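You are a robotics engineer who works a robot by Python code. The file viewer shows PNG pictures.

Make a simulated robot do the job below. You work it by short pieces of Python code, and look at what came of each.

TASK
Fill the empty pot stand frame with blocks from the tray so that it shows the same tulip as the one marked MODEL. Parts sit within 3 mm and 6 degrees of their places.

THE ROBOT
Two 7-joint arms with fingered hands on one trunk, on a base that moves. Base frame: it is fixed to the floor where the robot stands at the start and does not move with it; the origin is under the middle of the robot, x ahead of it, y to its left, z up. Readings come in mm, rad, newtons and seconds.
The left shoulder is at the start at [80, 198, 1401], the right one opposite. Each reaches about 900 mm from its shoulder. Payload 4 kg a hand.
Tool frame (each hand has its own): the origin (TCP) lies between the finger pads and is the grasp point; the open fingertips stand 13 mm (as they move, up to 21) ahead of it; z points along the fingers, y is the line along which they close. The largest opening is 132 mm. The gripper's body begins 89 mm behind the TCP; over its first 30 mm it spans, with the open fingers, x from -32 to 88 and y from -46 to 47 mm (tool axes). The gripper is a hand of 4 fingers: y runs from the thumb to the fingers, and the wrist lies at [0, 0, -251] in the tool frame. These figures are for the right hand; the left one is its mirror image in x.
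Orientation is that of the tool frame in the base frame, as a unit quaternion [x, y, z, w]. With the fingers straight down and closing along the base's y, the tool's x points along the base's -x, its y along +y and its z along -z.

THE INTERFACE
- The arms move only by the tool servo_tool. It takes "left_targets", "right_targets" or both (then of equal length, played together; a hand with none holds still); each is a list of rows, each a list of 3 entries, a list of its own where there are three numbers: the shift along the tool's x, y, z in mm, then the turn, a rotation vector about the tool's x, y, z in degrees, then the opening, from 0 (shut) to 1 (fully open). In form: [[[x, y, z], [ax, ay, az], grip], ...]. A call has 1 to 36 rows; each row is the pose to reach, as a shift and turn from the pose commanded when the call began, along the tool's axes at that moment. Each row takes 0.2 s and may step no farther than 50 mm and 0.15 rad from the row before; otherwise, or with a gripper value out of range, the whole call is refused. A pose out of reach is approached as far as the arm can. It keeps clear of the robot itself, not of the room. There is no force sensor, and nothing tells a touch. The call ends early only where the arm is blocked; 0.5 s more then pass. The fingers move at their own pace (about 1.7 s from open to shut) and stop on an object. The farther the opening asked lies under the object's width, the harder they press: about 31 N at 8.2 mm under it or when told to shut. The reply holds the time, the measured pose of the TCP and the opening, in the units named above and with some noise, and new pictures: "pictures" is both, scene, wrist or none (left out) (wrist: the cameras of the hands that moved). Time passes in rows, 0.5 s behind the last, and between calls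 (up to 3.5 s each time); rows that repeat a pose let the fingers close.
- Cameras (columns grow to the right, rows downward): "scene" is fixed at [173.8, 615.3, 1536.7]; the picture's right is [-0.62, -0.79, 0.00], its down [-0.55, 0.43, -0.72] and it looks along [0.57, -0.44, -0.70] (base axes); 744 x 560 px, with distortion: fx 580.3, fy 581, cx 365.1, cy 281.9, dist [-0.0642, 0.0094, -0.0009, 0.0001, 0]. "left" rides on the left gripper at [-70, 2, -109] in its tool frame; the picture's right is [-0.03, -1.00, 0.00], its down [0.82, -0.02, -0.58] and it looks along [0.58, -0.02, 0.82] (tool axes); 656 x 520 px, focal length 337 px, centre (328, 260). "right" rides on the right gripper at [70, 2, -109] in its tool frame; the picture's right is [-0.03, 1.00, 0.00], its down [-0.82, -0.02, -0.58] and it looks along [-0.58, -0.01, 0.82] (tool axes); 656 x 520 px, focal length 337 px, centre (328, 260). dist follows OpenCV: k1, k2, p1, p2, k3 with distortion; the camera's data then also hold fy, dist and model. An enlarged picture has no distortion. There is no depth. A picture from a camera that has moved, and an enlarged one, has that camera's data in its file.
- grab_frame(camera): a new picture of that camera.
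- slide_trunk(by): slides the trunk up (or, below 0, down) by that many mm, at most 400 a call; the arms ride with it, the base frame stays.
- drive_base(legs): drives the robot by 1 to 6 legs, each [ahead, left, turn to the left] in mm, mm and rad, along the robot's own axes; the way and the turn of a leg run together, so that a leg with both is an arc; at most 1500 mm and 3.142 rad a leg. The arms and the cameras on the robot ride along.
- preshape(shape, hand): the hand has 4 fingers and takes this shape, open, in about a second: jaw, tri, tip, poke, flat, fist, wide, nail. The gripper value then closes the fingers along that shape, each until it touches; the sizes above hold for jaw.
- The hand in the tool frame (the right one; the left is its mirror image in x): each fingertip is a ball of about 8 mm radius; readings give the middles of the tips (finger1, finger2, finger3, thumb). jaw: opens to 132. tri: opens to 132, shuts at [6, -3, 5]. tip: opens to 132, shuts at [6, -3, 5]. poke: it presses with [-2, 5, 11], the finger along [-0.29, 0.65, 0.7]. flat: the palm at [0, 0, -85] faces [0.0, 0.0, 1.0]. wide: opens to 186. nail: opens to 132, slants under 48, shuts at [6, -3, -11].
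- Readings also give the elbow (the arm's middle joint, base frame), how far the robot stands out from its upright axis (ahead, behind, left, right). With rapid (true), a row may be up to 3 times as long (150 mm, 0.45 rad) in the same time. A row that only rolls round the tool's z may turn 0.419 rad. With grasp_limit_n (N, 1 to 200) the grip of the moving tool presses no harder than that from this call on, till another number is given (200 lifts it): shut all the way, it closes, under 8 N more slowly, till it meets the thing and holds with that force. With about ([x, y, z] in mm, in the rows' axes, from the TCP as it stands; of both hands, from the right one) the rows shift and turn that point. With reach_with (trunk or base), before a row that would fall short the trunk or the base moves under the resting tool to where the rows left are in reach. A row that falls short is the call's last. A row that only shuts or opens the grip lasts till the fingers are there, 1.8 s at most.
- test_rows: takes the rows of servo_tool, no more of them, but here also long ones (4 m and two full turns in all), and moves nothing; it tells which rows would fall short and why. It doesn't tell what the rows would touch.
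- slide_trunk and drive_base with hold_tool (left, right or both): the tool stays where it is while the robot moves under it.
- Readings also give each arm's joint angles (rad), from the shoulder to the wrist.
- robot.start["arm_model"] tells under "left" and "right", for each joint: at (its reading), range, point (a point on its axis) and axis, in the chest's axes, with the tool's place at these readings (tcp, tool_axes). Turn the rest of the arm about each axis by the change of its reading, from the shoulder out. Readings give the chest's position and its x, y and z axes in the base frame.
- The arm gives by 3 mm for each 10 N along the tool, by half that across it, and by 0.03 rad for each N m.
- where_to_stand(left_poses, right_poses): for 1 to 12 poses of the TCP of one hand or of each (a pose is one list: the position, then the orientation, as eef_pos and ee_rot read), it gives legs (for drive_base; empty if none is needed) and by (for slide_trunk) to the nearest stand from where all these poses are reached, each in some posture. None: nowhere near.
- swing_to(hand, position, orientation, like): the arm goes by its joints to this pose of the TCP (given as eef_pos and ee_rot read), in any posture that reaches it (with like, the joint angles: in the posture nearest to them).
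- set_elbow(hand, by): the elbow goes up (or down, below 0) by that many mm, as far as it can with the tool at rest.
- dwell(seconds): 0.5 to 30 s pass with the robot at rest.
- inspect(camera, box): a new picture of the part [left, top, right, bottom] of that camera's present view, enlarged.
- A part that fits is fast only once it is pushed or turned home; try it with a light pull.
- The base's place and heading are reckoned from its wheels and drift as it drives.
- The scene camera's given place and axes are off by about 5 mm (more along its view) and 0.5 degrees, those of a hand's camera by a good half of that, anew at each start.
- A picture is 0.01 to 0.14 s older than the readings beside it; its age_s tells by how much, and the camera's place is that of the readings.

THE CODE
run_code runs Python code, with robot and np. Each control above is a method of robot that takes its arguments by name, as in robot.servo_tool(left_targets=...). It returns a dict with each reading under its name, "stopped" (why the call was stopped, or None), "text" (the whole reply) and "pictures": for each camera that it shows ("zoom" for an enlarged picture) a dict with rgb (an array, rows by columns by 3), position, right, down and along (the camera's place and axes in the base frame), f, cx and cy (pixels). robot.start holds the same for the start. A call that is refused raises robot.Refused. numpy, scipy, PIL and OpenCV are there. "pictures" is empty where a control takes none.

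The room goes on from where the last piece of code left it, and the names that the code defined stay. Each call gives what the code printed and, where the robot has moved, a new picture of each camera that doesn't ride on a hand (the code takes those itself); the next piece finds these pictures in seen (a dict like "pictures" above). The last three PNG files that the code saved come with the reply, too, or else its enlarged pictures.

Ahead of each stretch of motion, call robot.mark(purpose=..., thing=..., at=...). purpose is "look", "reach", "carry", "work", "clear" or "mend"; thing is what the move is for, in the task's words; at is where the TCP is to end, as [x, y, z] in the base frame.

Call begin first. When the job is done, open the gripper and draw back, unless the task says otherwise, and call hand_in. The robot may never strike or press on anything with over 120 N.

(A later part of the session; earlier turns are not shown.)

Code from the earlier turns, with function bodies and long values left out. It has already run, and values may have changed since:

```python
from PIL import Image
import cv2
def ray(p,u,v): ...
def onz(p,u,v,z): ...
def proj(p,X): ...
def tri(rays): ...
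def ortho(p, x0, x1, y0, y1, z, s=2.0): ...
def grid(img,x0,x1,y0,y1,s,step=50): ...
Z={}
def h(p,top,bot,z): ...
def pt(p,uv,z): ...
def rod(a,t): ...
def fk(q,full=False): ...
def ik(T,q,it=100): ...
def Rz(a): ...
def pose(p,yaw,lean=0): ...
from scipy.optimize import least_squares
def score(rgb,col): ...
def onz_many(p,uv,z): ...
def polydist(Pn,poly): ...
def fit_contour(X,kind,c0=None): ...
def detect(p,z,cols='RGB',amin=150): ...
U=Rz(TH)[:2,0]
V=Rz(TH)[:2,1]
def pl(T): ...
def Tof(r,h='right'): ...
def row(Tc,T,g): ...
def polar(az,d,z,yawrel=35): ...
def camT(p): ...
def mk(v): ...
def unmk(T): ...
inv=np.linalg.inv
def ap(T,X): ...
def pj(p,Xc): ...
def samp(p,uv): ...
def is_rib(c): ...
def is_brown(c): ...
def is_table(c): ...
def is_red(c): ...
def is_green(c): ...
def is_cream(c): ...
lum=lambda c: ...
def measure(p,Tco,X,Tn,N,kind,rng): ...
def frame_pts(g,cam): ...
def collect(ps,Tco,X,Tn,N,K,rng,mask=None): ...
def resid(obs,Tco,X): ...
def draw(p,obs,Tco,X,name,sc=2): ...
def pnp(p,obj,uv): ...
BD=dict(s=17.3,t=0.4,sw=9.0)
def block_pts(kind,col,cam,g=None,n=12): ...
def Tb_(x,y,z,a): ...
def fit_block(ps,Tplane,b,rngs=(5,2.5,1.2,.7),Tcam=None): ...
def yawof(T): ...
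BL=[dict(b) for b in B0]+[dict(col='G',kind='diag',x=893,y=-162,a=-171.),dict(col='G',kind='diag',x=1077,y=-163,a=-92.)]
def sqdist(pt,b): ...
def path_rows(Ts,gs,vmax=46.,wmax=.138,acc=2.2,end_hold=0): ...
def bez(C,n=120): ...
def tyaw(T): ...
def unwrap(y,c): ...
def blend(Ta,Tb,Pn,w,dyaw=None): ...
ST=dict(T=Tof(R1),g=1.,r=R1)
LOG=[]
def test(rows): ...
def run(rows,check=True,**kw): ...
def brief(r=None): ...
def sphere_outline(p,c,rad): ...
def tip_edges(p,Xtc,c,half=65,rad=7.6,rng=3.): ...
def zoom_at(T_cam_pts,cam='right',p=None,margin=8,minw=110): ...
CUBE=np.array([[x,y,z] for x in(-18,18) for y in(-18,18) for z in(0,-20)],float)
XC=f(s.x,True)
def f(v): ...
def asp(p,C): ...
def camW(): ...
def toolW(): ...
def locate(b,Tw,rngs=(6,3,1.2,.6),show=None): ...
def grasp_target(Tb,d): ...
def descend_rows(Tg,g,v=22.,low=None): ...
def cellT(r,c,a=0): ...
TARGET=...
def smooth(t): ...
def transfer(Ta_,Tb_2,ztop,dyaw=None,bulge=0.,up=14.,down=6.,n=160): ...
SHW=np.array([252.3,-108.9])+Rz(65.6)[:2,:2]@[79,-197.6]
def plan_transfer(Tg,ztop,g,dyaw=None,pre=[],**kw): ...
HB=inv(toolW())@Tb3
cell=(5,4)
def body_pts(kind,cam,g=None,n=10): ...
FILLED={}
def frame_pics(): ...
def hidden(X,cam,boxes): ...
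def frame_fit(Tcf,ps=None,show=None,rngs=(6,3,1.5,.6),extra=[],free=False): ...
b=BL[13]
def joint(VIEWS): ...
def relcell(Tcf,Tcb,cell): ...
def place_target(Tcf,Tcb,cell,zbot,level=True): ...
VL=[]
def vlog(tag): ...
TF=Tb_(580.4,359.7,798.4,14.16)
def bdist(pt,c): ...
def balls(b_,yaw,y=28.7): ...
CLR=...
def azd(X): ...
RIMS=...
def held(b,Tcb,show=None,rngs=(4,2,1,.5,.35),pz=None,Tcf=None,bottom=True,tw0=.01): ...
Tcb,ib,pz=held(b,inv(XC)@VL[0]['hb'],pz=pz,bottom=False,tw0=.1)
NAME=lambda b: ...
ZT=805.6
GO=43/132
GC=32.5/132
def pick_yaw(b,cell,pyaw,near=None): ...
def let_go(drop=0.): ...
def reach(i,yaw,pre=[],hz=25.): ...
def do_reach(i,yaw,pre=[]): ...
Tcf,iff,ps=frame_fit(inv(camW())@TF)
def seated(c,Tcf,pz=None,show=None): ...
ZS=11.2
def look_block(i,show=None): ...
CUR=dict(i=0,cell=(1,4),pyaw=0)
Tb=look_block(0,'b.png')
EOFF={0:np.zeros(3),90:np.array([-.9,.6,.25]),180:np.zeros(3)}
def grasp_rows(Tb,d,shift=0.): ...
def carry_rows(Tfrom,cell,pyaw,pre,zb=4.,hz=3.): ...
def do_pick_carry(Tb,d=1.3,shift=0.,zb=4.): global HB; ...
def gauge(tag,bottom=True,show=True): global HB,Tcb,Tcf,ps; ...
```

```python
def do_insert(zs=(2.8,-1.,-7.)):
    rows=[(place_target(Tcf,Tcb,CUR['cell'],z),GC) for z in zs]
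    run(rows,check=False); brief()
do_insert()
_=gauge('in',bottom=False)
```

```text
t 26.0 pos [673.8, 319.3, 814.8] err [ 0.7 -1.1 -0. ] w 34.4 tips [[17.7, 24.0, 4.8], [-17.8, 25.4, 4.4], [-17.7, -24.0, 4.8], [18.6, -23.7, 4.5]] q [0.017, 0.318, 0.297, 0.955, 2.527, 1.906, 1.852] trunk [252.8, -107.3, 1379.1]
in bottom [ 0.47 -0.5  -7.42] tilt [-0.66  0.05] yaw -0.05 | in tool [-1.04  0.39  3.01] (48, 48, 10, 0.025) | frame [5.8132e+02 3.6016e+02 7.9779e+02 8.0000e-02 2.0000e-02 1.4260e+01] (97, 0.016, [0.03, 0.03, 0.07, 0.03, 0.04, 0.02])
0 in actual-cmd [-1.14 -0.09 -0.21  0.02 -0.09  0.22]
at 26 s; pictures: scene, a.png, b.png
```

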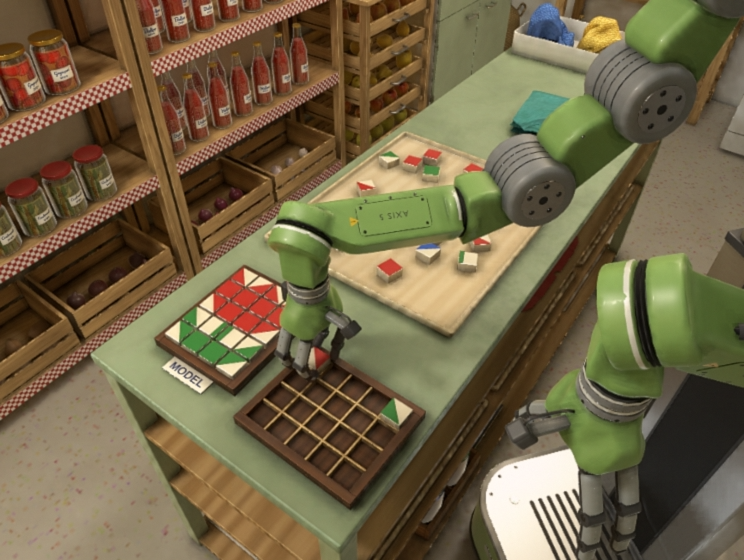

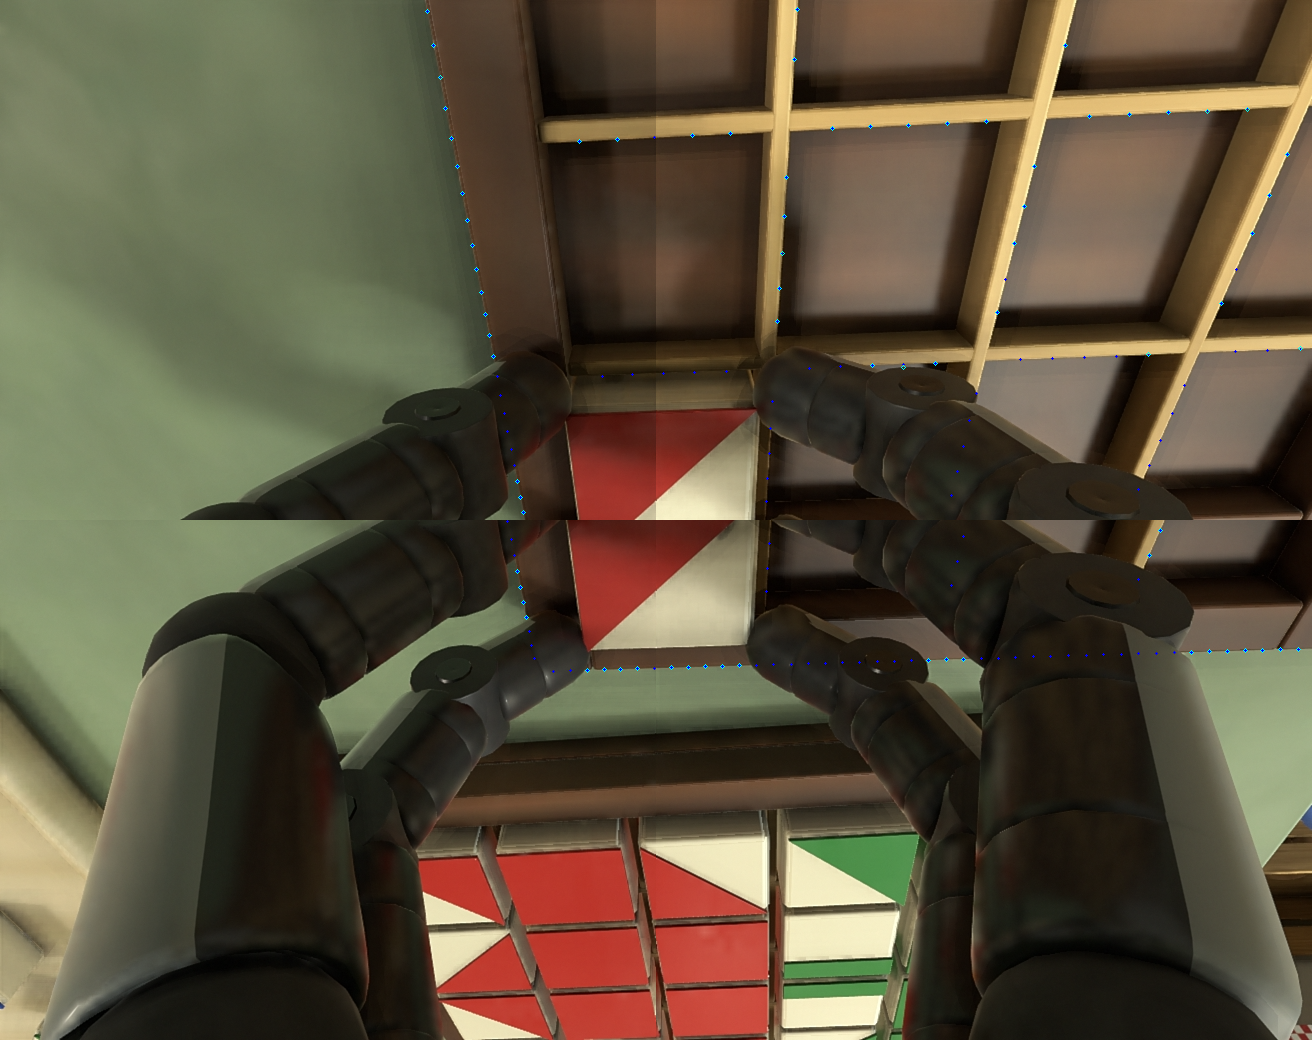

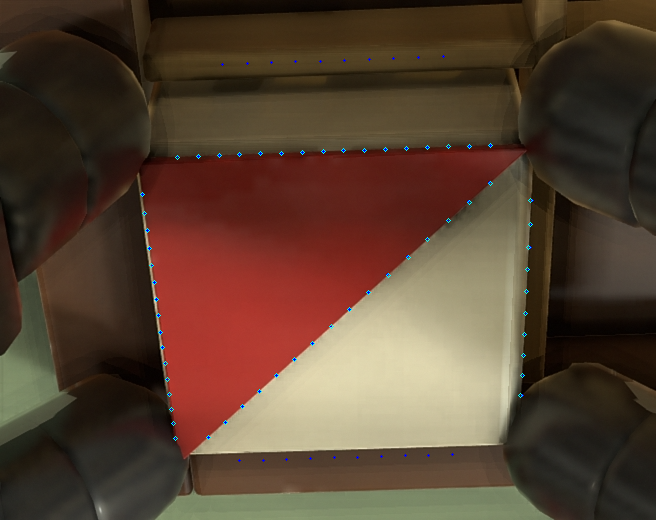

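```python
def do_release(drop=0.):
    global Tcf
    i,cell=CUR['i'],CUR['cell']
    T=ST['T'].copy(); T[2,3]-=drop
    robot.mark(purpose='clear',thing=NAME(BL[i]),at=T[:3,3].round(1).tolist())
    run(let_go(drop),check=False); FILLED[cell]=i
    Tcf,iff,ps=frame_fit(inv(camW())@TF)
    p_,r_,ib=seated(cell,Tcf,show='c.png'); print('seated',cell,p_,r_,ib)
    ok=abs(p_[2]-ZS)<1.0 and np.abs(p_[:2]).max()<1.3 and np.abs(r_[:2]).max()<2 and abs(r_[2])<3 and ib[0]>.6*ib[1]
    if not ok: raise RuntimeError('not seated')
def next_block(i,cell,pyaw,near=None):
    CUR.update(i=i,cell=cell,pyaw=pyaw)
    assert TARGET[cell][:2]==(BL[i]['col'],BL[i]['kind']) and cell not in FILLED and not BL[i].get('gone')
    yaw=pick_yaw(BL[i],cell,pyaw,near)
    k=int(round((yaw-BL[i]['A'])/90))%2
    print('pick yaw',round(yaw,1),'room',min((round(v,1),j) for j,v in CLR[i,k].items() if not BL[j].get('gone')))
    do_reach(i,yaw)
    return look_block(i,'b.png')
XB=0.4
def grasp_rows(Tb,d,shift=0.):
    Tg,dp,dy=grasp_target(Tb,d); Tg=Tg@Tb_(-XB,shift,0,0)
    assert np.abs(dp[:2]).max()<8 and abs(dy)<4,(dp,dy)
    rows=descend_rows(Tg,ST['g'],v=14)
    return rows+[(Tg,GC)],Tg
do_release()
Tb=next_block(2,(1,3),90); print(grasp_target(Tb,1.3)[1:])
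```

```text
seated (1, 4) [ 0.21 -0.52 11.28] [-0.02  0.73 -0.02] (48, 48, 10, 0.027)
pick yaw 57.9 room (np.float64(3.9), 14)
reach 2 rows 13 bulge 0
t 30.1 pos [721.6, -110.6, 834.6] err [ 0.3 -0.5  1. ] w 42.7 tips [[17.6, 29.3, 4.9], [-18.0, 28.6, 4.7], [-17.8, -29.6, 4.9], [19.2, -29.2, 4.9]] q [1.119, -0.649, 0.744, 1.592, 2.438, 2.082, -0.117] trunk [253.0, -108.3, 1384.9]
block 2 [ 718.05 -110.16  806.64   57.76] map diff [-3.3 -0.1] 36 36 0.024
(array([ -3.00460678,  -0.14776709, -23.96822383]), np.float64(-0.04570111221814699))
at 30 s; pictures: scene, c.png, b.png
```

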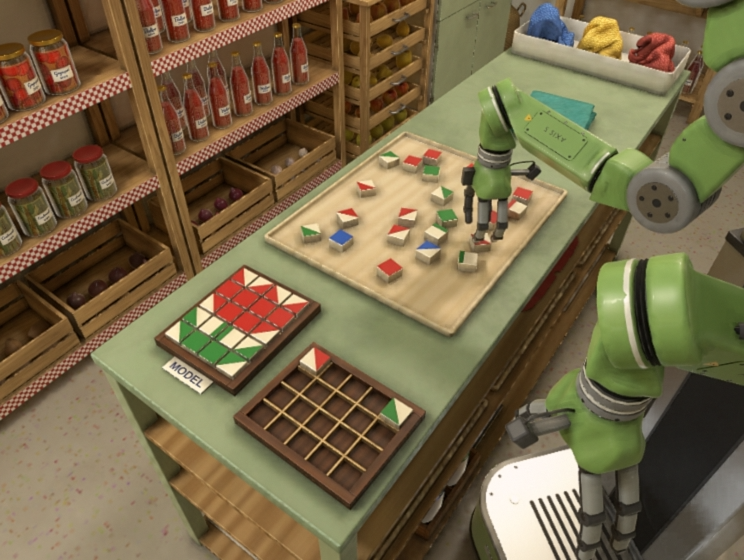

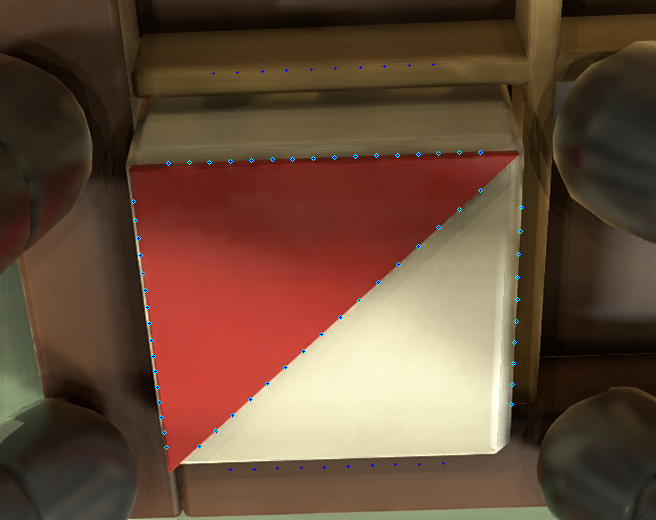

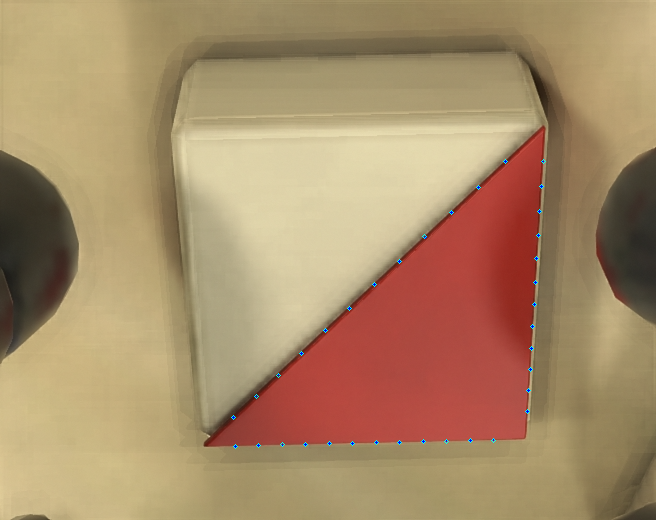

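```python
for b_ in BL: b_['X']=b_['X']+[-2.3,0]
def grasp_rows(Tb,d,shift=0.):
    Tg,dp,dy=grasp_target(Tb,d); Tg=Tg@Tb_(-XB,shift,0,0)
    assert np.abs(dp[:2]).max()<8 and abs(dy)<4,(dp,dy)
    rows=descend_rows(Tg,ST['g'],v=14)
    return rows+[(Tg,ST['g']),(Tg,GC)],Tg
do_pick_carry(Tb)
_=gauge('over')
```

```text
carry rows 21 bulge 0
gripped: width 33.6 in tool [-0.6   0.2   2.06] [-0.1  -1.06  0.87] (39, 48, 9, 0.024)
t 35.6 pos [664.4, 358.8, 824.8] err [ 0.5 -0.7 -0.5] w 34.7 tips [[18.1, 22.8, 4.7], [-18.8, 24.1, 3.7], [-18.4, -22.8, 4.8], [17.7, -24.2, 3.8]] q [-0.031, 0.452, 0.298, 0.745, 2.574, 1.808, 0.36] trunk [251.5, -107.0, 1385.6]
over bottom [0.05 0.14 4.79] tilt [0.35 0.36] yaw 1.26 | in tool [-0.52 -0.18  1.44] (48, 48, 20, 0.025) | frame [ 5.8027e+02  3.6025e+02  7.9573e+02  2.5000e-01 -1.1000e-01  1.4510e+01] (219, 0.048, [0.01, 0.02, 0.03, 0.02, 0.02, 0.01])
2 over actual-cmd [-0.9   0.36 -0.07 -0.25  0.27  0.  ]
at 36 s; pictures: scene, a.png, b.png
```

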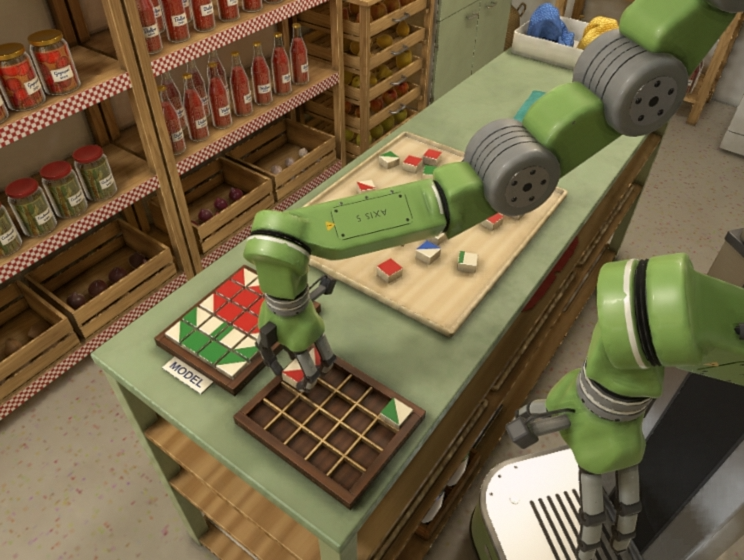

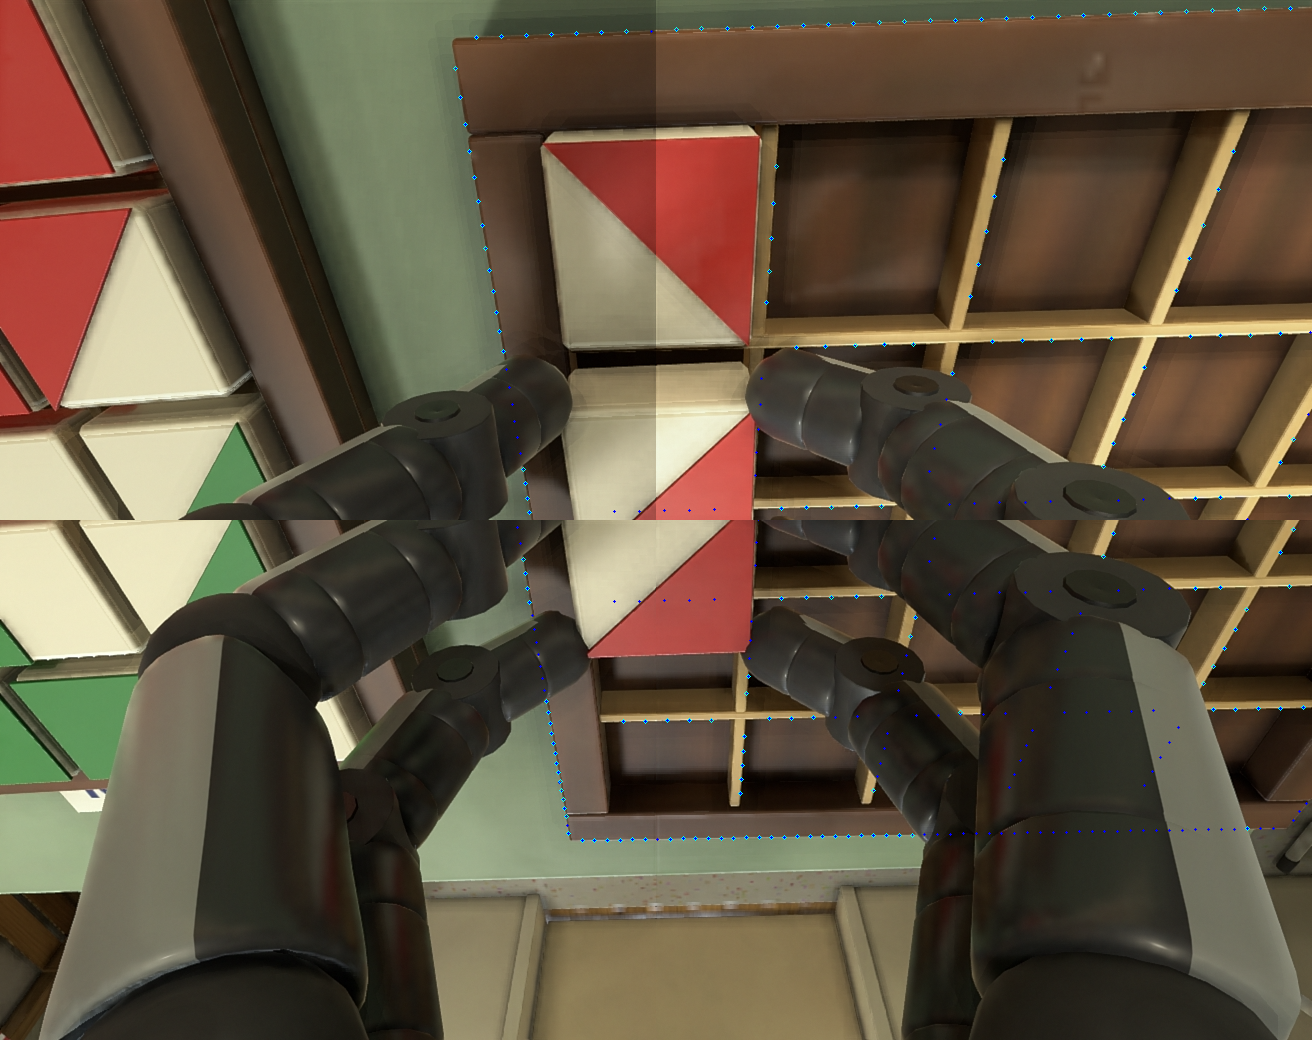

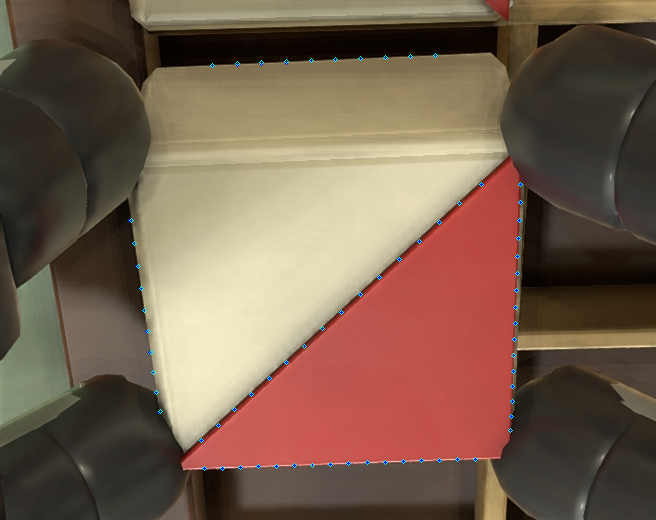

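```python
def tang(T=None):
    d=(T if T is not None else ST['T'])[:2,3]-SHW; r=np.linalg.norm(d); return np.array([-d[1],d[0],0])/r,r
def do_insert(zs=(2.8,-1.,-7.),ff=.0008):
    t,r=tang(); rows=[]
    for z in zs:
        T=place_target(Tcf,Tcb,CUR['cell'],z); T[:3,3]+=t*r*ff; rows.append((T,GC))
    run(rows,check=False); brief()
def de():
    t,r=tang(); t=TF[:3,:3].T@t; d=VL[-1]['e'][:3]-VL[-2]['e'][:3]; c=VL[-1]['C'][:3,3]-VL[-2]['C'][:3,3]; rad=np.array([t[1],-t[0],0])
    print('cmd tang/rad',round(c@t,2),round(c@rad,2),'extra tang/rad/z',round(d@t,2),round(d@rad,2),round(d[2],2))
do_insert((2.8,-.5,-4.5))
_=gauge('in',bottom=False,show=False); de()
```

```text
t 36.6 pos [664.2, 359.2, 815.6] err [ 0.7 -0.4 -0.4] w 35.0 tips [[18.1, 22.8, 4.7], [-18.8, 24.1, 3.7], [-18.1, -23.5, 4.1], [17.7, -24.2, 3.8]] q [-0.031, 0.476, 0.264, 0.723, 2.594, 1.765, 0.407] trunk [251.5, -106.7, 1385.5]
in bottom [ 0.36  0.49 -4.51] tilt [-0.05 -0.44] yaw -0.07 | in tool [-0.69 -0.09  1.68] (48, 48, 10, 0.007) | frame [5.8094e+02 3.6016e+02 7.9766e+02 2.2000e-01 6.0000e-02 1.4200e+01] (188, 0.046, [0.01, 0.03, 0.03, 0.02, 0.02, 0.02])
2 in actual-cmd [-0.32  0.11  0.16 -0.3   0.15  0.01]
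cmd tang/rad 0.36 -0.09 extra tang/rad/z -0.61 0.15 0.24
at 37 s; pictures: scene, 254_zoom.png, 255_zoom.png, 256_zoom.png
```

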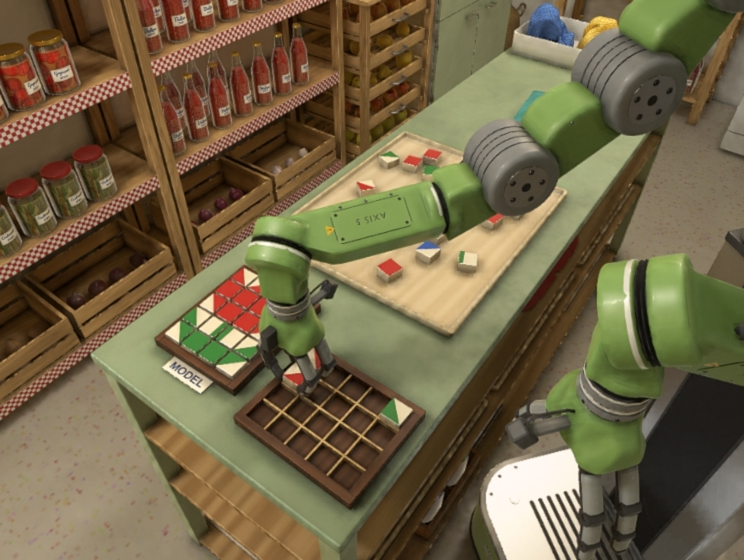

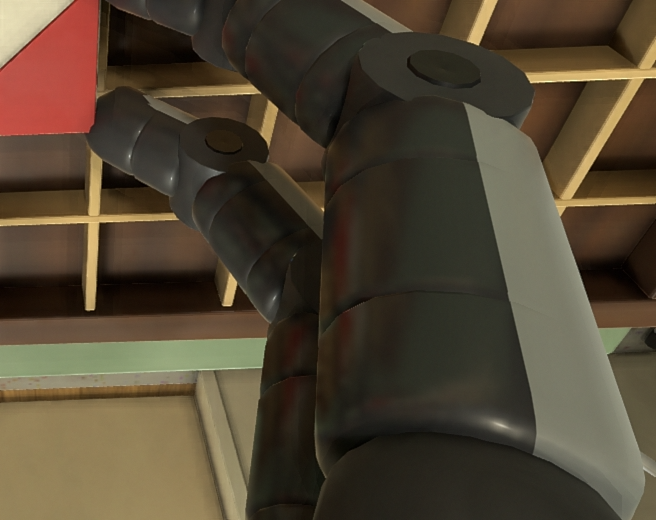

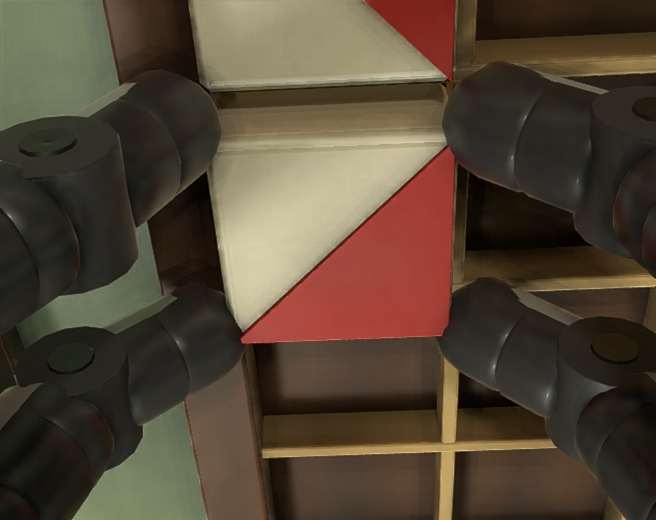

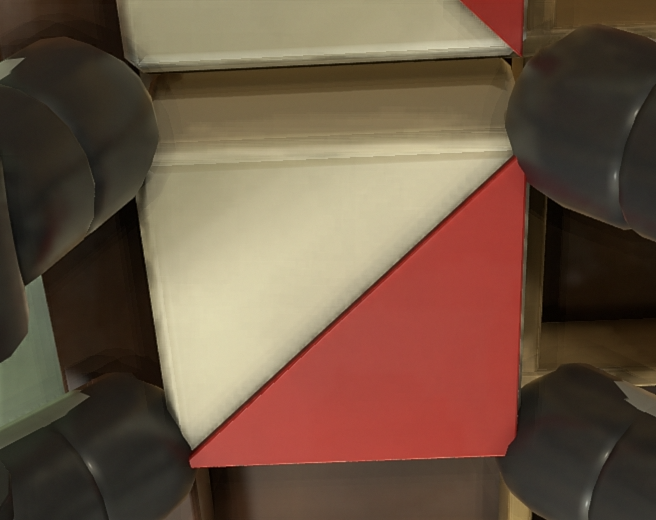

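```python
do_release()
Tb=next_block(4,(3,3),90,near=90)
do_pick_carry(Tb,d=1.0)
_=gauge('over')
```

```text
seated (1, 3) [ 0.12  0.31 10.93] [-0.09 -0.57 -0.54] (48, 48, 10, 0.008)
pick yaw 94.8 room (np.float64(23.7), 7)
reach 4 rows 16 bulge 0
t 41.4 pos [755.0, -182.4, 834.9] err [-0.3 -1.2  1.3] w 42.0 tips [[18.6, 29.2, 5.2], [-18.1, 29.5, 5.9], [-18.0, -28.7, 5.7], [19.2, -30.0, 5.1]] q [1.36, -0.543, 0.794, 1.419, 2.445, 2.058, -0.995] trunk [252.2, -109.2, 1388.2]
block 4 [ 753.36 -182.47  807.59    4.59] map diff [-2.  -1.3] 48 48 0.035
carry rows 22 bulge 0
gripped: width 32.7 in tool [0.69 0.11 3.96] [ 1.26 -0.07 -1.5 ] (61, 64, 0, 0.005)
Traceback (most recent call last):
  File "code43", line 4, in <module>
    do_pick_carry(Tb,d=1.0)
    ~~~~~~~~~~~~~^^^^^^^^^^
  File "code38", line 27, in do_pick_carry
    assert 32.8<wd<36.5 and abs(H[0,3])<2.5 and ib[0]>.6*ib[1]
           ^^^^^^^^^^^^^^^^^^^^^^^^^^^^^^^^^^^^^^^^^^^^^^^^^^^
AssertionError
at 43 s; pictures: scene, c.png, b.png
```

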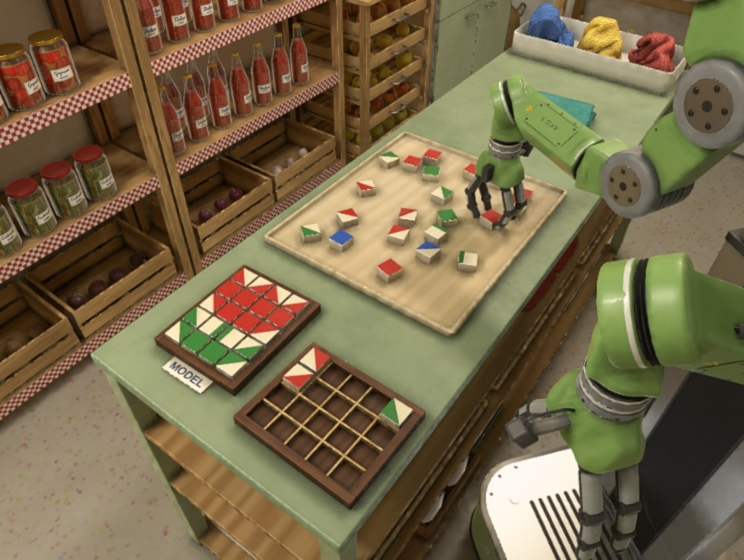

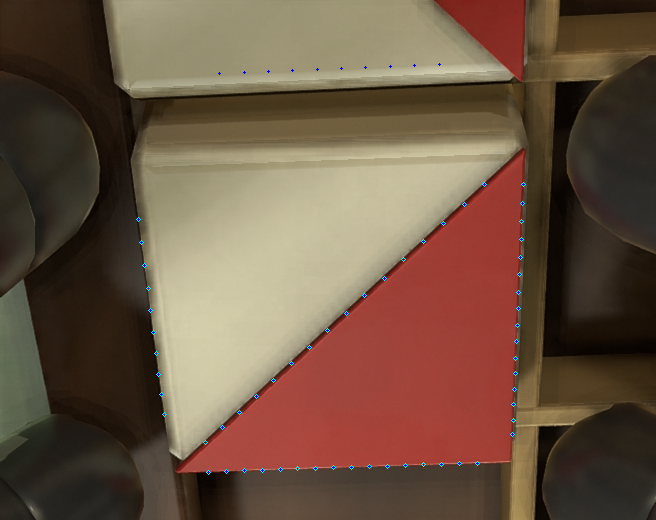

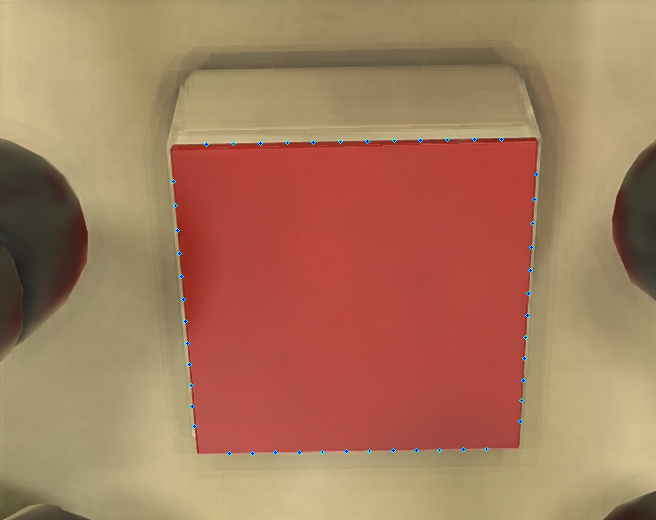

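```python
brief()
ST['p']=robot.grab_frame(camera='right')['pictures']['right']
Tcb,ib,pz=held(BL[4],inv(XC)@HB,'b.png',bottom=True); print((XC@Tcb)[:3,3].round(2),unmk(inv(HB)@XC@Tcb)[3:].round(2),ib)
```

```text
t 43.2 pos [754.2, -181.1, 812.0] err [-0.  -0.5  1.2] w 32.7 tips [[17.8, 26.5, 6.0], [-18.2, 24.4, 6.7], [-17.9, -25.5, 6.8], [18.2, -25.3, 6.4]] q [1.354, -0.511, 0.733, 1.389, 2.491, 1.972, -0.935] trunk [252.2, -109.3, 1388.2]
[0.7  0.11 3.95] [ 1.24 -0.07 -1.5 ] (61, 64, 10, 0.005)
at 43 s; pictures: b.png
```

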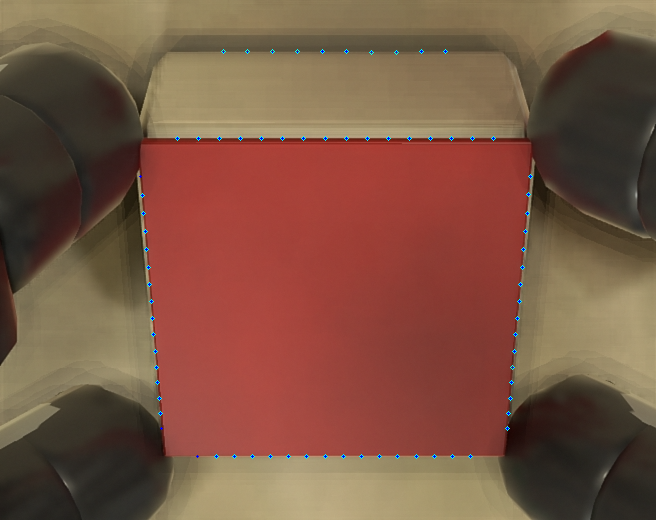

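```python
def do_carry(zb=4.,pre=[]):
    i,cell,pyaw=CUR['i'],CUR['cell'],CUR['pyaw']; BL[i]['gone']=True
    rows,bul,Tend=carry_rows(ST['T'],cell,pyaw,pre,zb,min(HB[2,3],3.2))
    robot.mark(purpose='carry',thing=NAME(BL[i]),at=(Tend[:3,3]-[0,0,zb+5]).round(1).tolist())
    run(rows,check=False); brief()
def do_pick(Tb,d=1.3,shift=0.):
    global HB
    i,cell,pyaw=CUR['i'],CUR['cell'],CUR['pyaw']
    pre,Tg=grasp_rows(Tb,d,shift)
    carry_rows(Tg,cell,pyaw,pre,4.,4.1-d)      # raises if the carry is out of reach
    HB=inv(pose([0,0,0],tyaw(toolW())+grasp_target(Tb,d)[2]))@Tb_(0,0,-(4.1-d),yawof(Tb))
    robot.mark(purpose='reach',thing=NAME(BL[i]),at=Tg[:3,3].round(1).tolist())
    run(pre,check=False); r=ST['r']; tips=np.array(r['right_fingertips'])
    Tcb,ib,pz=held(BL[i],inv(XC)@HB,'c.png',bottom=False,tw0=.05); H=XC@Tcb
    print('gripped: width',r['right_width'],'tips',np.abs(tips[:,1]).round(1),tips[:,2].mean().round(1),'in tool',H[:3,3].round(2),unmk(inv(HB)@H)[3:].round(2),ib)
    HB=H
    assert 32<r['right_width']<36.5 and abs(H[0,3])<2. and H[2,3]<5.8 and ib[0]>.6*ib[1]
HB=XC@Tcb
do_carry(pre=[(ST['T'],GC)])
_=gauge('over')
```

```text
t 47.0 pos [586.4, 338.6, 826.3] err [ 0.1 -1.3  0.4] w 32.8 tips [[18.6, 23.8, 4.7], [-18.3, 23.7, 4.6], [-17.4, -24.0, 4.3], [17.5, -23.7, 4.9]] q [-0.168, 0.237, 0.387, 0.955, 2.517, 1.929, 0.443] trunk [252.6, -107.3, 1388.2]
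Traceback (most recent call last):
  File "code38", line 36, in gauge
    Tcb,ib,pz=held(BL[i],inv(XC)@HB,'b.png' if show else None,Tcf=Tcf,bottom=bottom,tw0=.01 if bottom else .03); HB=XC@Tcb
              ~~~~^^^^^^^^^^^^^^^^^^^^^^^^^^^^^^^^^^^^^^^^^^^^^^^^^^^^^^^^^^^^^^^^^^^^^^^^^^^^^^^^^^^^^^^^^^^^^
  File "code36", line 17, in held
    s=least_squares(f,np.zeros(6),loss='cauchy',f_scale=max(.08,rng/8)); T=T@mk(s.x)
  File "code36", line 16, in f
    return np.r_[resid(obs,D,M[0]),.5*resid(ob,D,Mb[0]) if ob else [],v[[0,1,2,5]]*.003,tl*tw]
                 ~~~~~^^^^^^^^^^^^
  File "code19", line 76, in resid
    return np.concatenate(o)
           ~~~~~~~~~~~~~~^^^
ValueError: need at least one array to concatenate
at 47 s; pictures: scene, a.png
```

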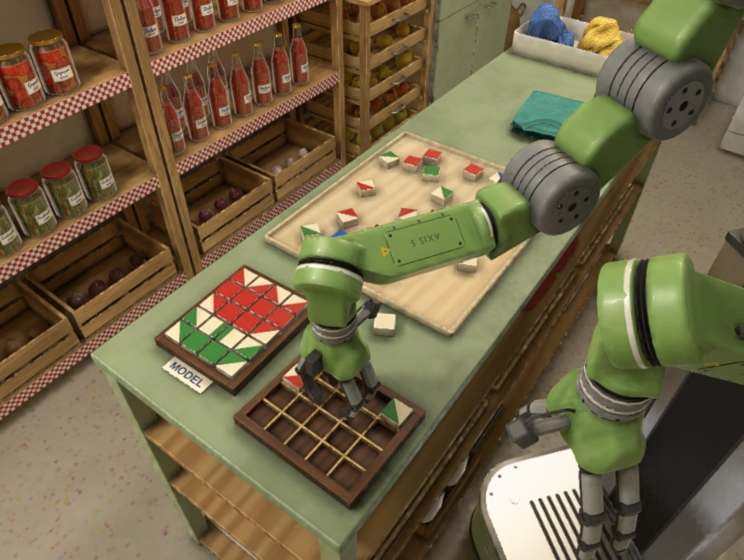

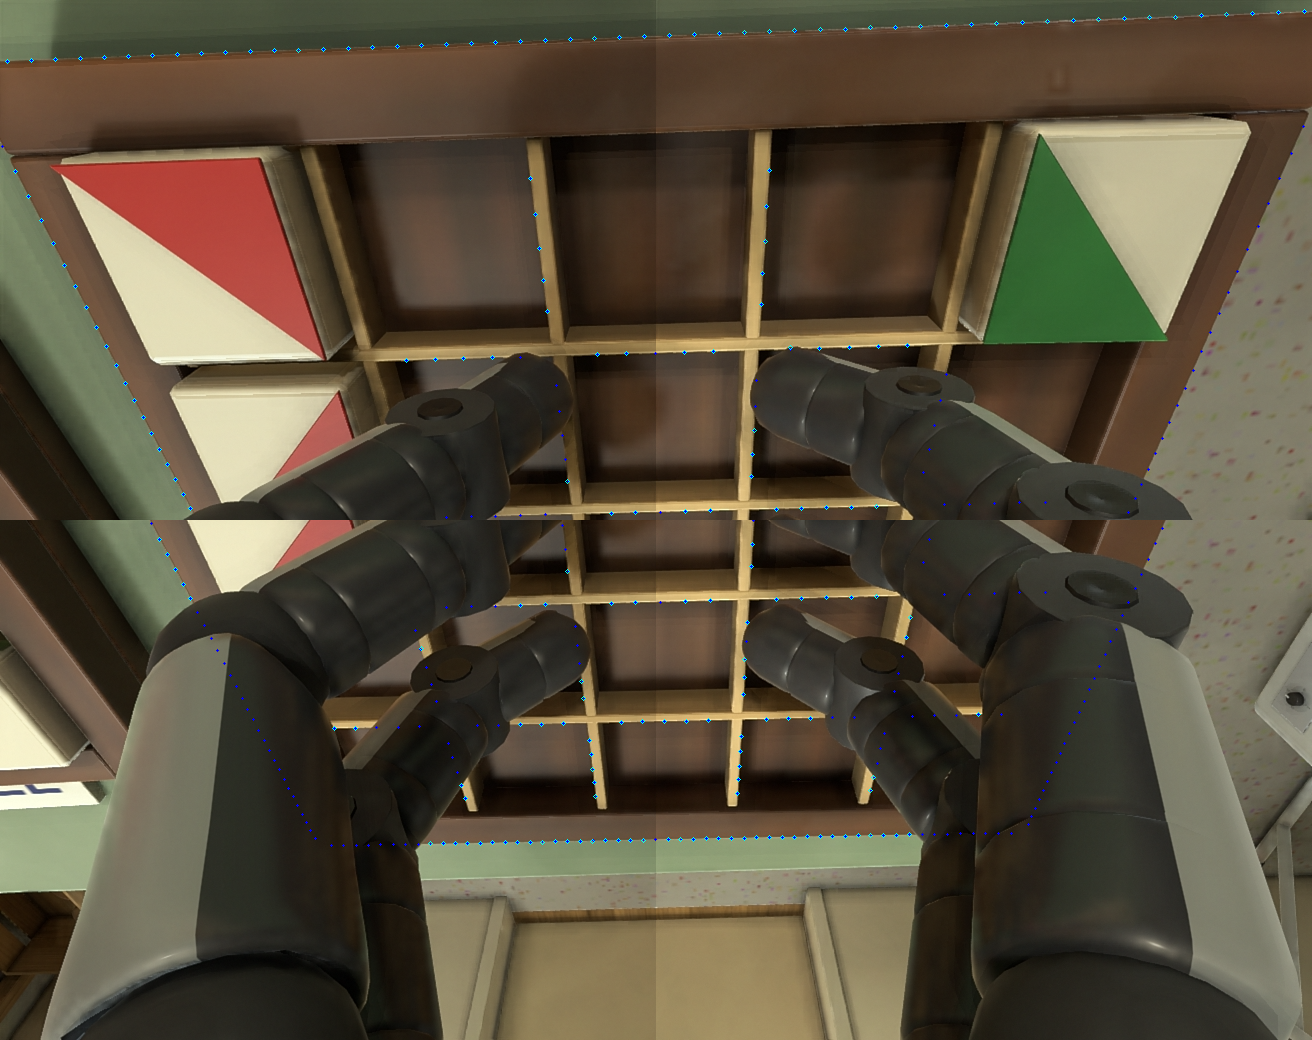

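```python
BL[4]['gone']=True
Z['d1']=robot.inspect(camera='scene', box=[350,298,420,350])['pictures']['zoom']
Image.fromarray(Z['d1']['rgb']).save('a.png')
Z['d2']=robot.inspect(camera='scene', box=[255,120,575,345])['pictures']['zoom']
Image.fromarray(Z['d2']['rgb']).save('b.png')
Image.fromarray(ST['p']['rgb']).save('c.png')
for L in LOG: print(L['r']['time'],L['r']['right_width'],np.abs(np.array(L['r']['right_fingertips'])[:,1]).mean().round(1),np.array(L['r']['right_fingertips'])[:,2].mean().round(1))
```

```text
7.0 50.5 33.2 4.9
8.2 42.9 28.7 5.2
9.3 34.7 23.1 4.0
11.8 34.0 23.8 4.7
13.6 34.2 24.0 5.3
14.7 34.7 23.7 5.2
16.4 43.2 28.4 4.7
18.9 43.0 28.6 5.2
21.0 32.9 25.0 5.0
24.9 34.1 24.0 4.6
26.0 34.4 24.3 4.6
27.1 41.1 28.0 4.5
30.1 42.7 29.2 4.9
32.1 33.6 23.5 4.6
35.6 34.7 23.5 4.2
36.6 35.0 23.7 4.1
37.8 43.6 29.1 5.2
41.4 42.0 29.4 5.5
43.2 32.7 25.4 6.5
47.0 32.8 23.8 4.6
at 47 s; pictures: a.png, b.png, c.png
```

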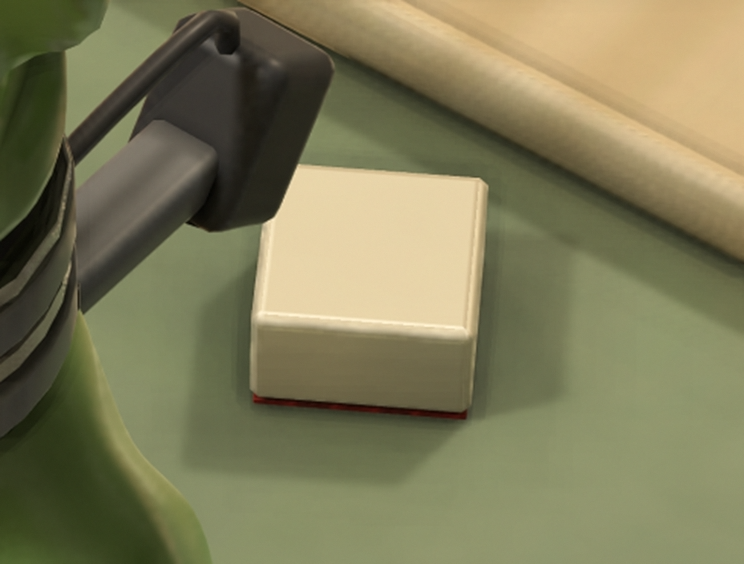

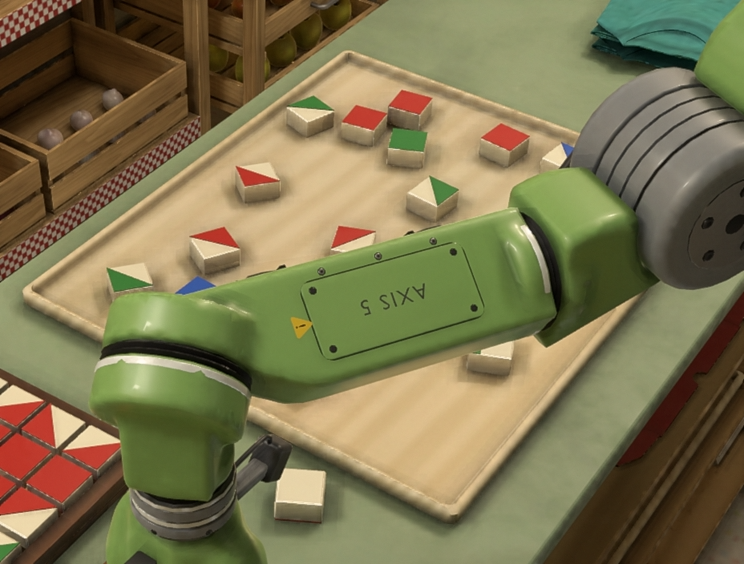

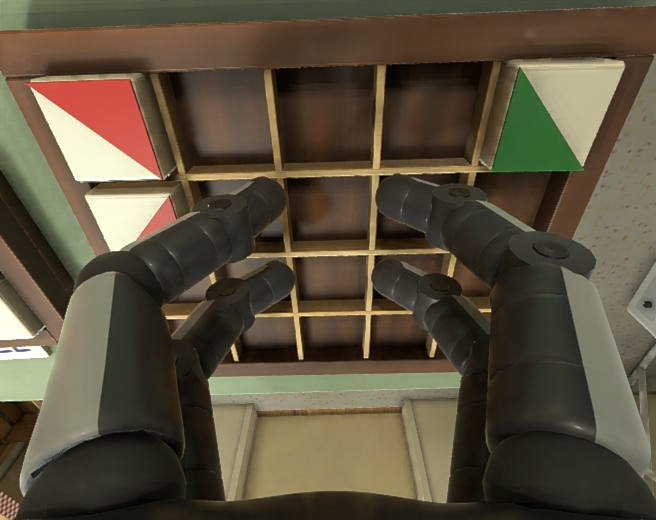

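```python
pz=Z['d1']; cs=[onz(pz,*q,793.) for q in [(254,316),(476,330),(489,178)]]
cen=(cs[0]+cs[2])/2; a1=np.degrees(np.arctan2(*(cs[0]-cs[1])[1::-1])); a2=np.degrees(np.arctan2(*(cs[1]-cs[2])[1::-1]))
print(cen,a1,a2,np.linalg.norm(cs[0]-cs[1]),np.linalg.norm(cs[2]-cs[1]))
DB=dict(X=cen[:2]+[-10,.8],A=(a1+a2-90)/2)
ZTAB=798.4-17.4
print('uv',DB['X']@U,DB['X']@V,'tray rim',[ (onz(pz,*q,773.)[:2]+[-10,.8])@V for q in [(400,75),(744,262)]],azd(DB['X']))
def lean_pose(Pp,saz,beta):
    """Pp: place of the far pair's middle (tool [-18,0,5]); saz: azimuth of +s; the wrist leans to -s for beta>0; tool +x is the -s side"""
    s_=Rz(saz)[:,0]; b=np.radians(beta); w=np.array([0,0,1])*np.cos(b)-s_*np.sin(b); x=-s_*np.cos(b)-np.array([0,0,1])*np.sin(b)
    T=np.eye(4); T[:3,2]=-w; T[:3,0]=x; T[:3,1]=np.cross(-w,x); T[:3,3]=np.array(Pp)-T[:3,:3]@[-18,0,5]; return T
def chestT(z=None):
    r=ST['r']; T=Tb_(252.4,-108.3,z or r['chest position'][2],65.62); return T
qn=np.array(ST['r']['right_joint angles'])
for k in range(4):
    saz=DB['A']+90*k; q=qn.copy(); print('s',round(saz))
    for seq in ([0,-20,-40,-55],[0,15,30]):
        q=qn.copy()
        for f in np.linspace(0,1,8): q,e=ik(inv(chestT())@lean_pose([*DB['X'],ZTAB+40],104+f*(unwrap(saz,100)-104),0),q)
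        for be in seq:
            q,e=ik(inv(chestT())@lean_pose([*DB['X'],ZTAB+15],saz,be),q)
        pts_=ap(chestT(),fk(q,True)[1]); print('  ',be,round(e,1),q.round(2),'elbow',pts_[3].round(),'wrist',pts_[5].round())
```

```text
[682.61326842 173.75105207 793.        ] 47.17967001520357 136.20157934950748 35.722053829128924 33.34928879933485
uv 694.8164606006069 -10.332701030243271 tray rim [np.float64(-60.533075952464394), np.float64(-59.3789291651833)] (np.float64(54.67725803053711), np.float64(359.27631578891766))
s 47
   -55 47.9 [ 0.24  0.97 -0.31  0.35  2.25  2.49  0.69] elbow [ 633.   95. 1185.] wrist [783. 285. 995.]
   30 0.0 [ 0.1  -0.5   0.27  1.72  2.69  1.15  1.53] elbow [ 423. -191. 1070.] wrist [ 574.   70. 1009.]
s 137
   -55 0.0 [-0.28  0.25  0.36  0.58  1.58  2.24 -0.12] elbow [ 489.   46. 1108.] wrist [527. 311. 958.]
   30 21.6 [ 0.58  0.12 -0.07  1.56  2.86  2.18 -0.97] elbow [ 519.  -84. 1056.] wrist [ 777.   79. 1030.]
s 227
   -55 0.0 [ 0.02 -0.64  0.33  1.58  2.35  0.48 -0.89] elbow [ 414. -224. 1083.] wrist [536.  29. 958.]
   30 0.0 [ 0.23  0.52  0.32  0.35  2.47  2.11 -2.2 ] elbow [ 607.   66. 1157.] wrist [ 771.  279. 1009.]
s 317
   -55 74.0 [ 0.76  0.32 -0.34  1.59  2.86  2.67  1.74] elbow [ 543.  -86. 1060.] wrist [ 826.   29. 1024.]
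   30 0.0 [-0.17  0.09  0.24  1.14  1.94  2.14  2.89] elbow [ 492.  -17. 1074.] wrist [ 568.  273. 1009.]
at 47 s; pictures: none, as the robot has not moved
```

```python
def lean_of(T):
    Pp=ap(T,[-18,0,5]); y=T[:3,1]; saz=np.degrees(np.arctan2(y[1],y[0]))-90; s_=Rz(saz)[:,0]; w=-T[:3,2]
    return Pp,saz,np.degrees(np.arctan2(-w@s_,w[2]))
def lean_path(Pn,saz,beta): return [lean_pose(p_,a,b) for p_,a,b in zip(Pn,np.broadcast_to(saz,len(Pn)),np.broadcast_to(beta,len(Pn)))]
P0,s0,b0=lean_of(ST['T']); print(P0,s0,b0, np.abs(lean_pose(P0,s0,b0)-ST['T']).max())
SA=DB['A']+90; BE0=-57
Pg=np.r_[DB['X']+10*Rz(SA)[:2,0],ZTAB+12]
Pn=bez([P0,P0+[0,0,45],Pg+[0,0,65],Pg+[0,0,25]]); t=np.linspace(0,1,120); w=np.clip((t-.08)/.87,0,1)
rows=[(T,50/132) for T,_ in path_rows(lean_path(Pn,s0+(SA-s0)*w,b0+(BE0-b0)*w),0,vmax=40,wmax=.12)]
print(len(rows),test(rows))
# the rest of the turn-over, tested only
Pr=np.r_[690*U+18*V,ZTAB+28.8]
Pn2=bez([Pg,Pg+[0,0,40],Pr+[0,0,35],Pr]); w2=smooth((t-.08)/.84)
for SR in (165,180,195):
    r2=path_rows(lean_path(Pn2,SA+(SR-SA)*w2,BE0+(29-BE0)*w2),.2,vmax=30,wmax=.14)
    tt=rows[2::3]+[rows[-1]]+[(lean_pose(Pg,SA,BE0),.3)]+r2[1::2]+[r2[-1]]+[(lean_pose(Pr,SR,b_),.3) for b_ in(10,-10,-25,-40)]
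    print(SR,len(r2),test(tt))
```

```text
[581.9086941  357.39916491 820.95      ] -255.84 1.7193037276191012e-32 2.220446049250313e-16
Traceback (most recent call last):
  File "code48", line 11, in <module>
    print(len(rows),test(rows))
                    ~~~~^^^^^^
  File "code21", line 36, in test
    t=robot.test_rows(right_targets=[row(ST['T'],T,g) for T,g in rows])['text']; return t.split('\n')[0]
      ~~~~~~~~~~~~~~~^^^^^^^^^^^^^^^^^^^^^^^^^^^^^^^^^^^^^^^^^^^^^^^^^^
Refused: the rows must be a list of 1 to 36 entries
at 47 s; pictures: none, as the robot has not moved
```

```python
s0=unwrap(s0,100)
rows=[(T,50/132) for T,_ in path_rows(lean_path(Pn,s0+(SA-s0)*w,b0+(BE0-b0)*w),0,vmax=40,wmax=.12)]
print(len(rows),test(rows))
Pr=np.r_[690*U+18*V,ZTAB+28.8]
Pn2=bez([Pg,Pg+[0,0,40],Pr+[0,0,35],Pr]); w2=smooth((t-.08)/.84)
for SR in (165,180,195):
    r2=path_rows(lean_path(Pn2,SA+(SR-SA)*w2,BE0+(29-BE0)*w2),.2,vmax=30,wmax=.14)
    tt=rows[2::3]+[rows[-1]]+[(lean_pose(Pg,SA,BE0),.3)]+r2[1::2]+[r2[-1]]+[(lean_pose(Pr,SR,b_),.3) for b_ in(10,-10,-25,-40)]
    print(SR,len(r2),test(tt))
print([round(min(ap(T,[[x,y,5] for x in(18,-18) for y in(33,-33)])[:,2])-8) for T,_ in rows])
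```

```text
13 every row is in reach
165 15 every row is in reach
180 15 every row is in reach
195 16 every row is in reach
[821, 828, 835, 840, 843, 843, 843, 840, 836, 830, 822, 816, 810]
at 47 s; pictures: scene
```

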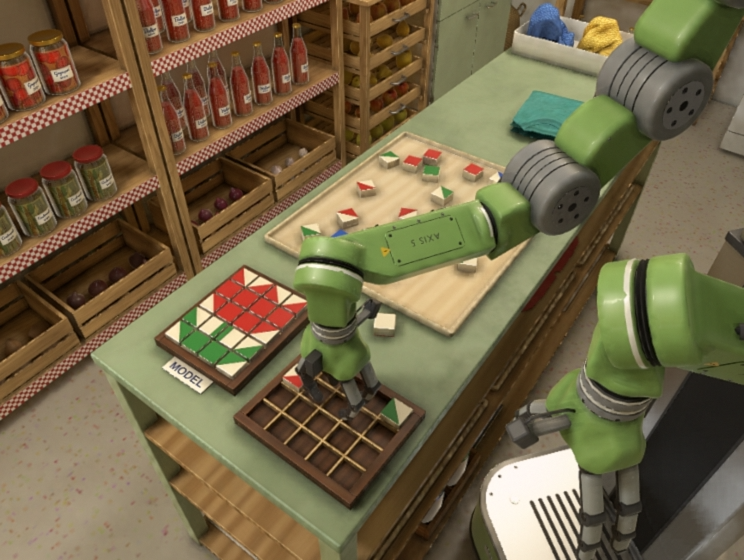

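```python
robot.mark(purpose='mend',thing='red block that fell',at=lean_pose(Pg,SA,BE0)[:3,3].round(1).tolist())
run(rows); brief()
C=camW(); Tdb=Tb_(*DB['X'],ZTAB+21,DB['A'])
pz=zoom_at(ap(inv(C)@Tdb,CUBE),margin=25); im=pz['rgb'].copy()
for u in pj(pz,ap(inv(C)@Tdb,CUBE)): cv2.circle(im,tuple(int(a) for a in u),3,(0,0,255),-1)
Image.fromarray(im).save('b.png'); Image.fromarray(ST['p']['rgb']).save('a.png')
```

```text
t 50.1 pos [669.4, 177.7, 835.6] err [-0.   0.1 -0.2] w 50.0 tips [[17.7, 33.0, 5.9], [-18.5, 32.9, 5.0], [-18.1, -33.3, 4.5], [18.1, -33.2, 5.6]] q [-0.311, 0.216, 0.504, 0.459, 1.525, 2.311, -0.154] trunk [252.4, -106.9, 1388.2]
at 50 s; pictures: scene, b.png, a.png
```

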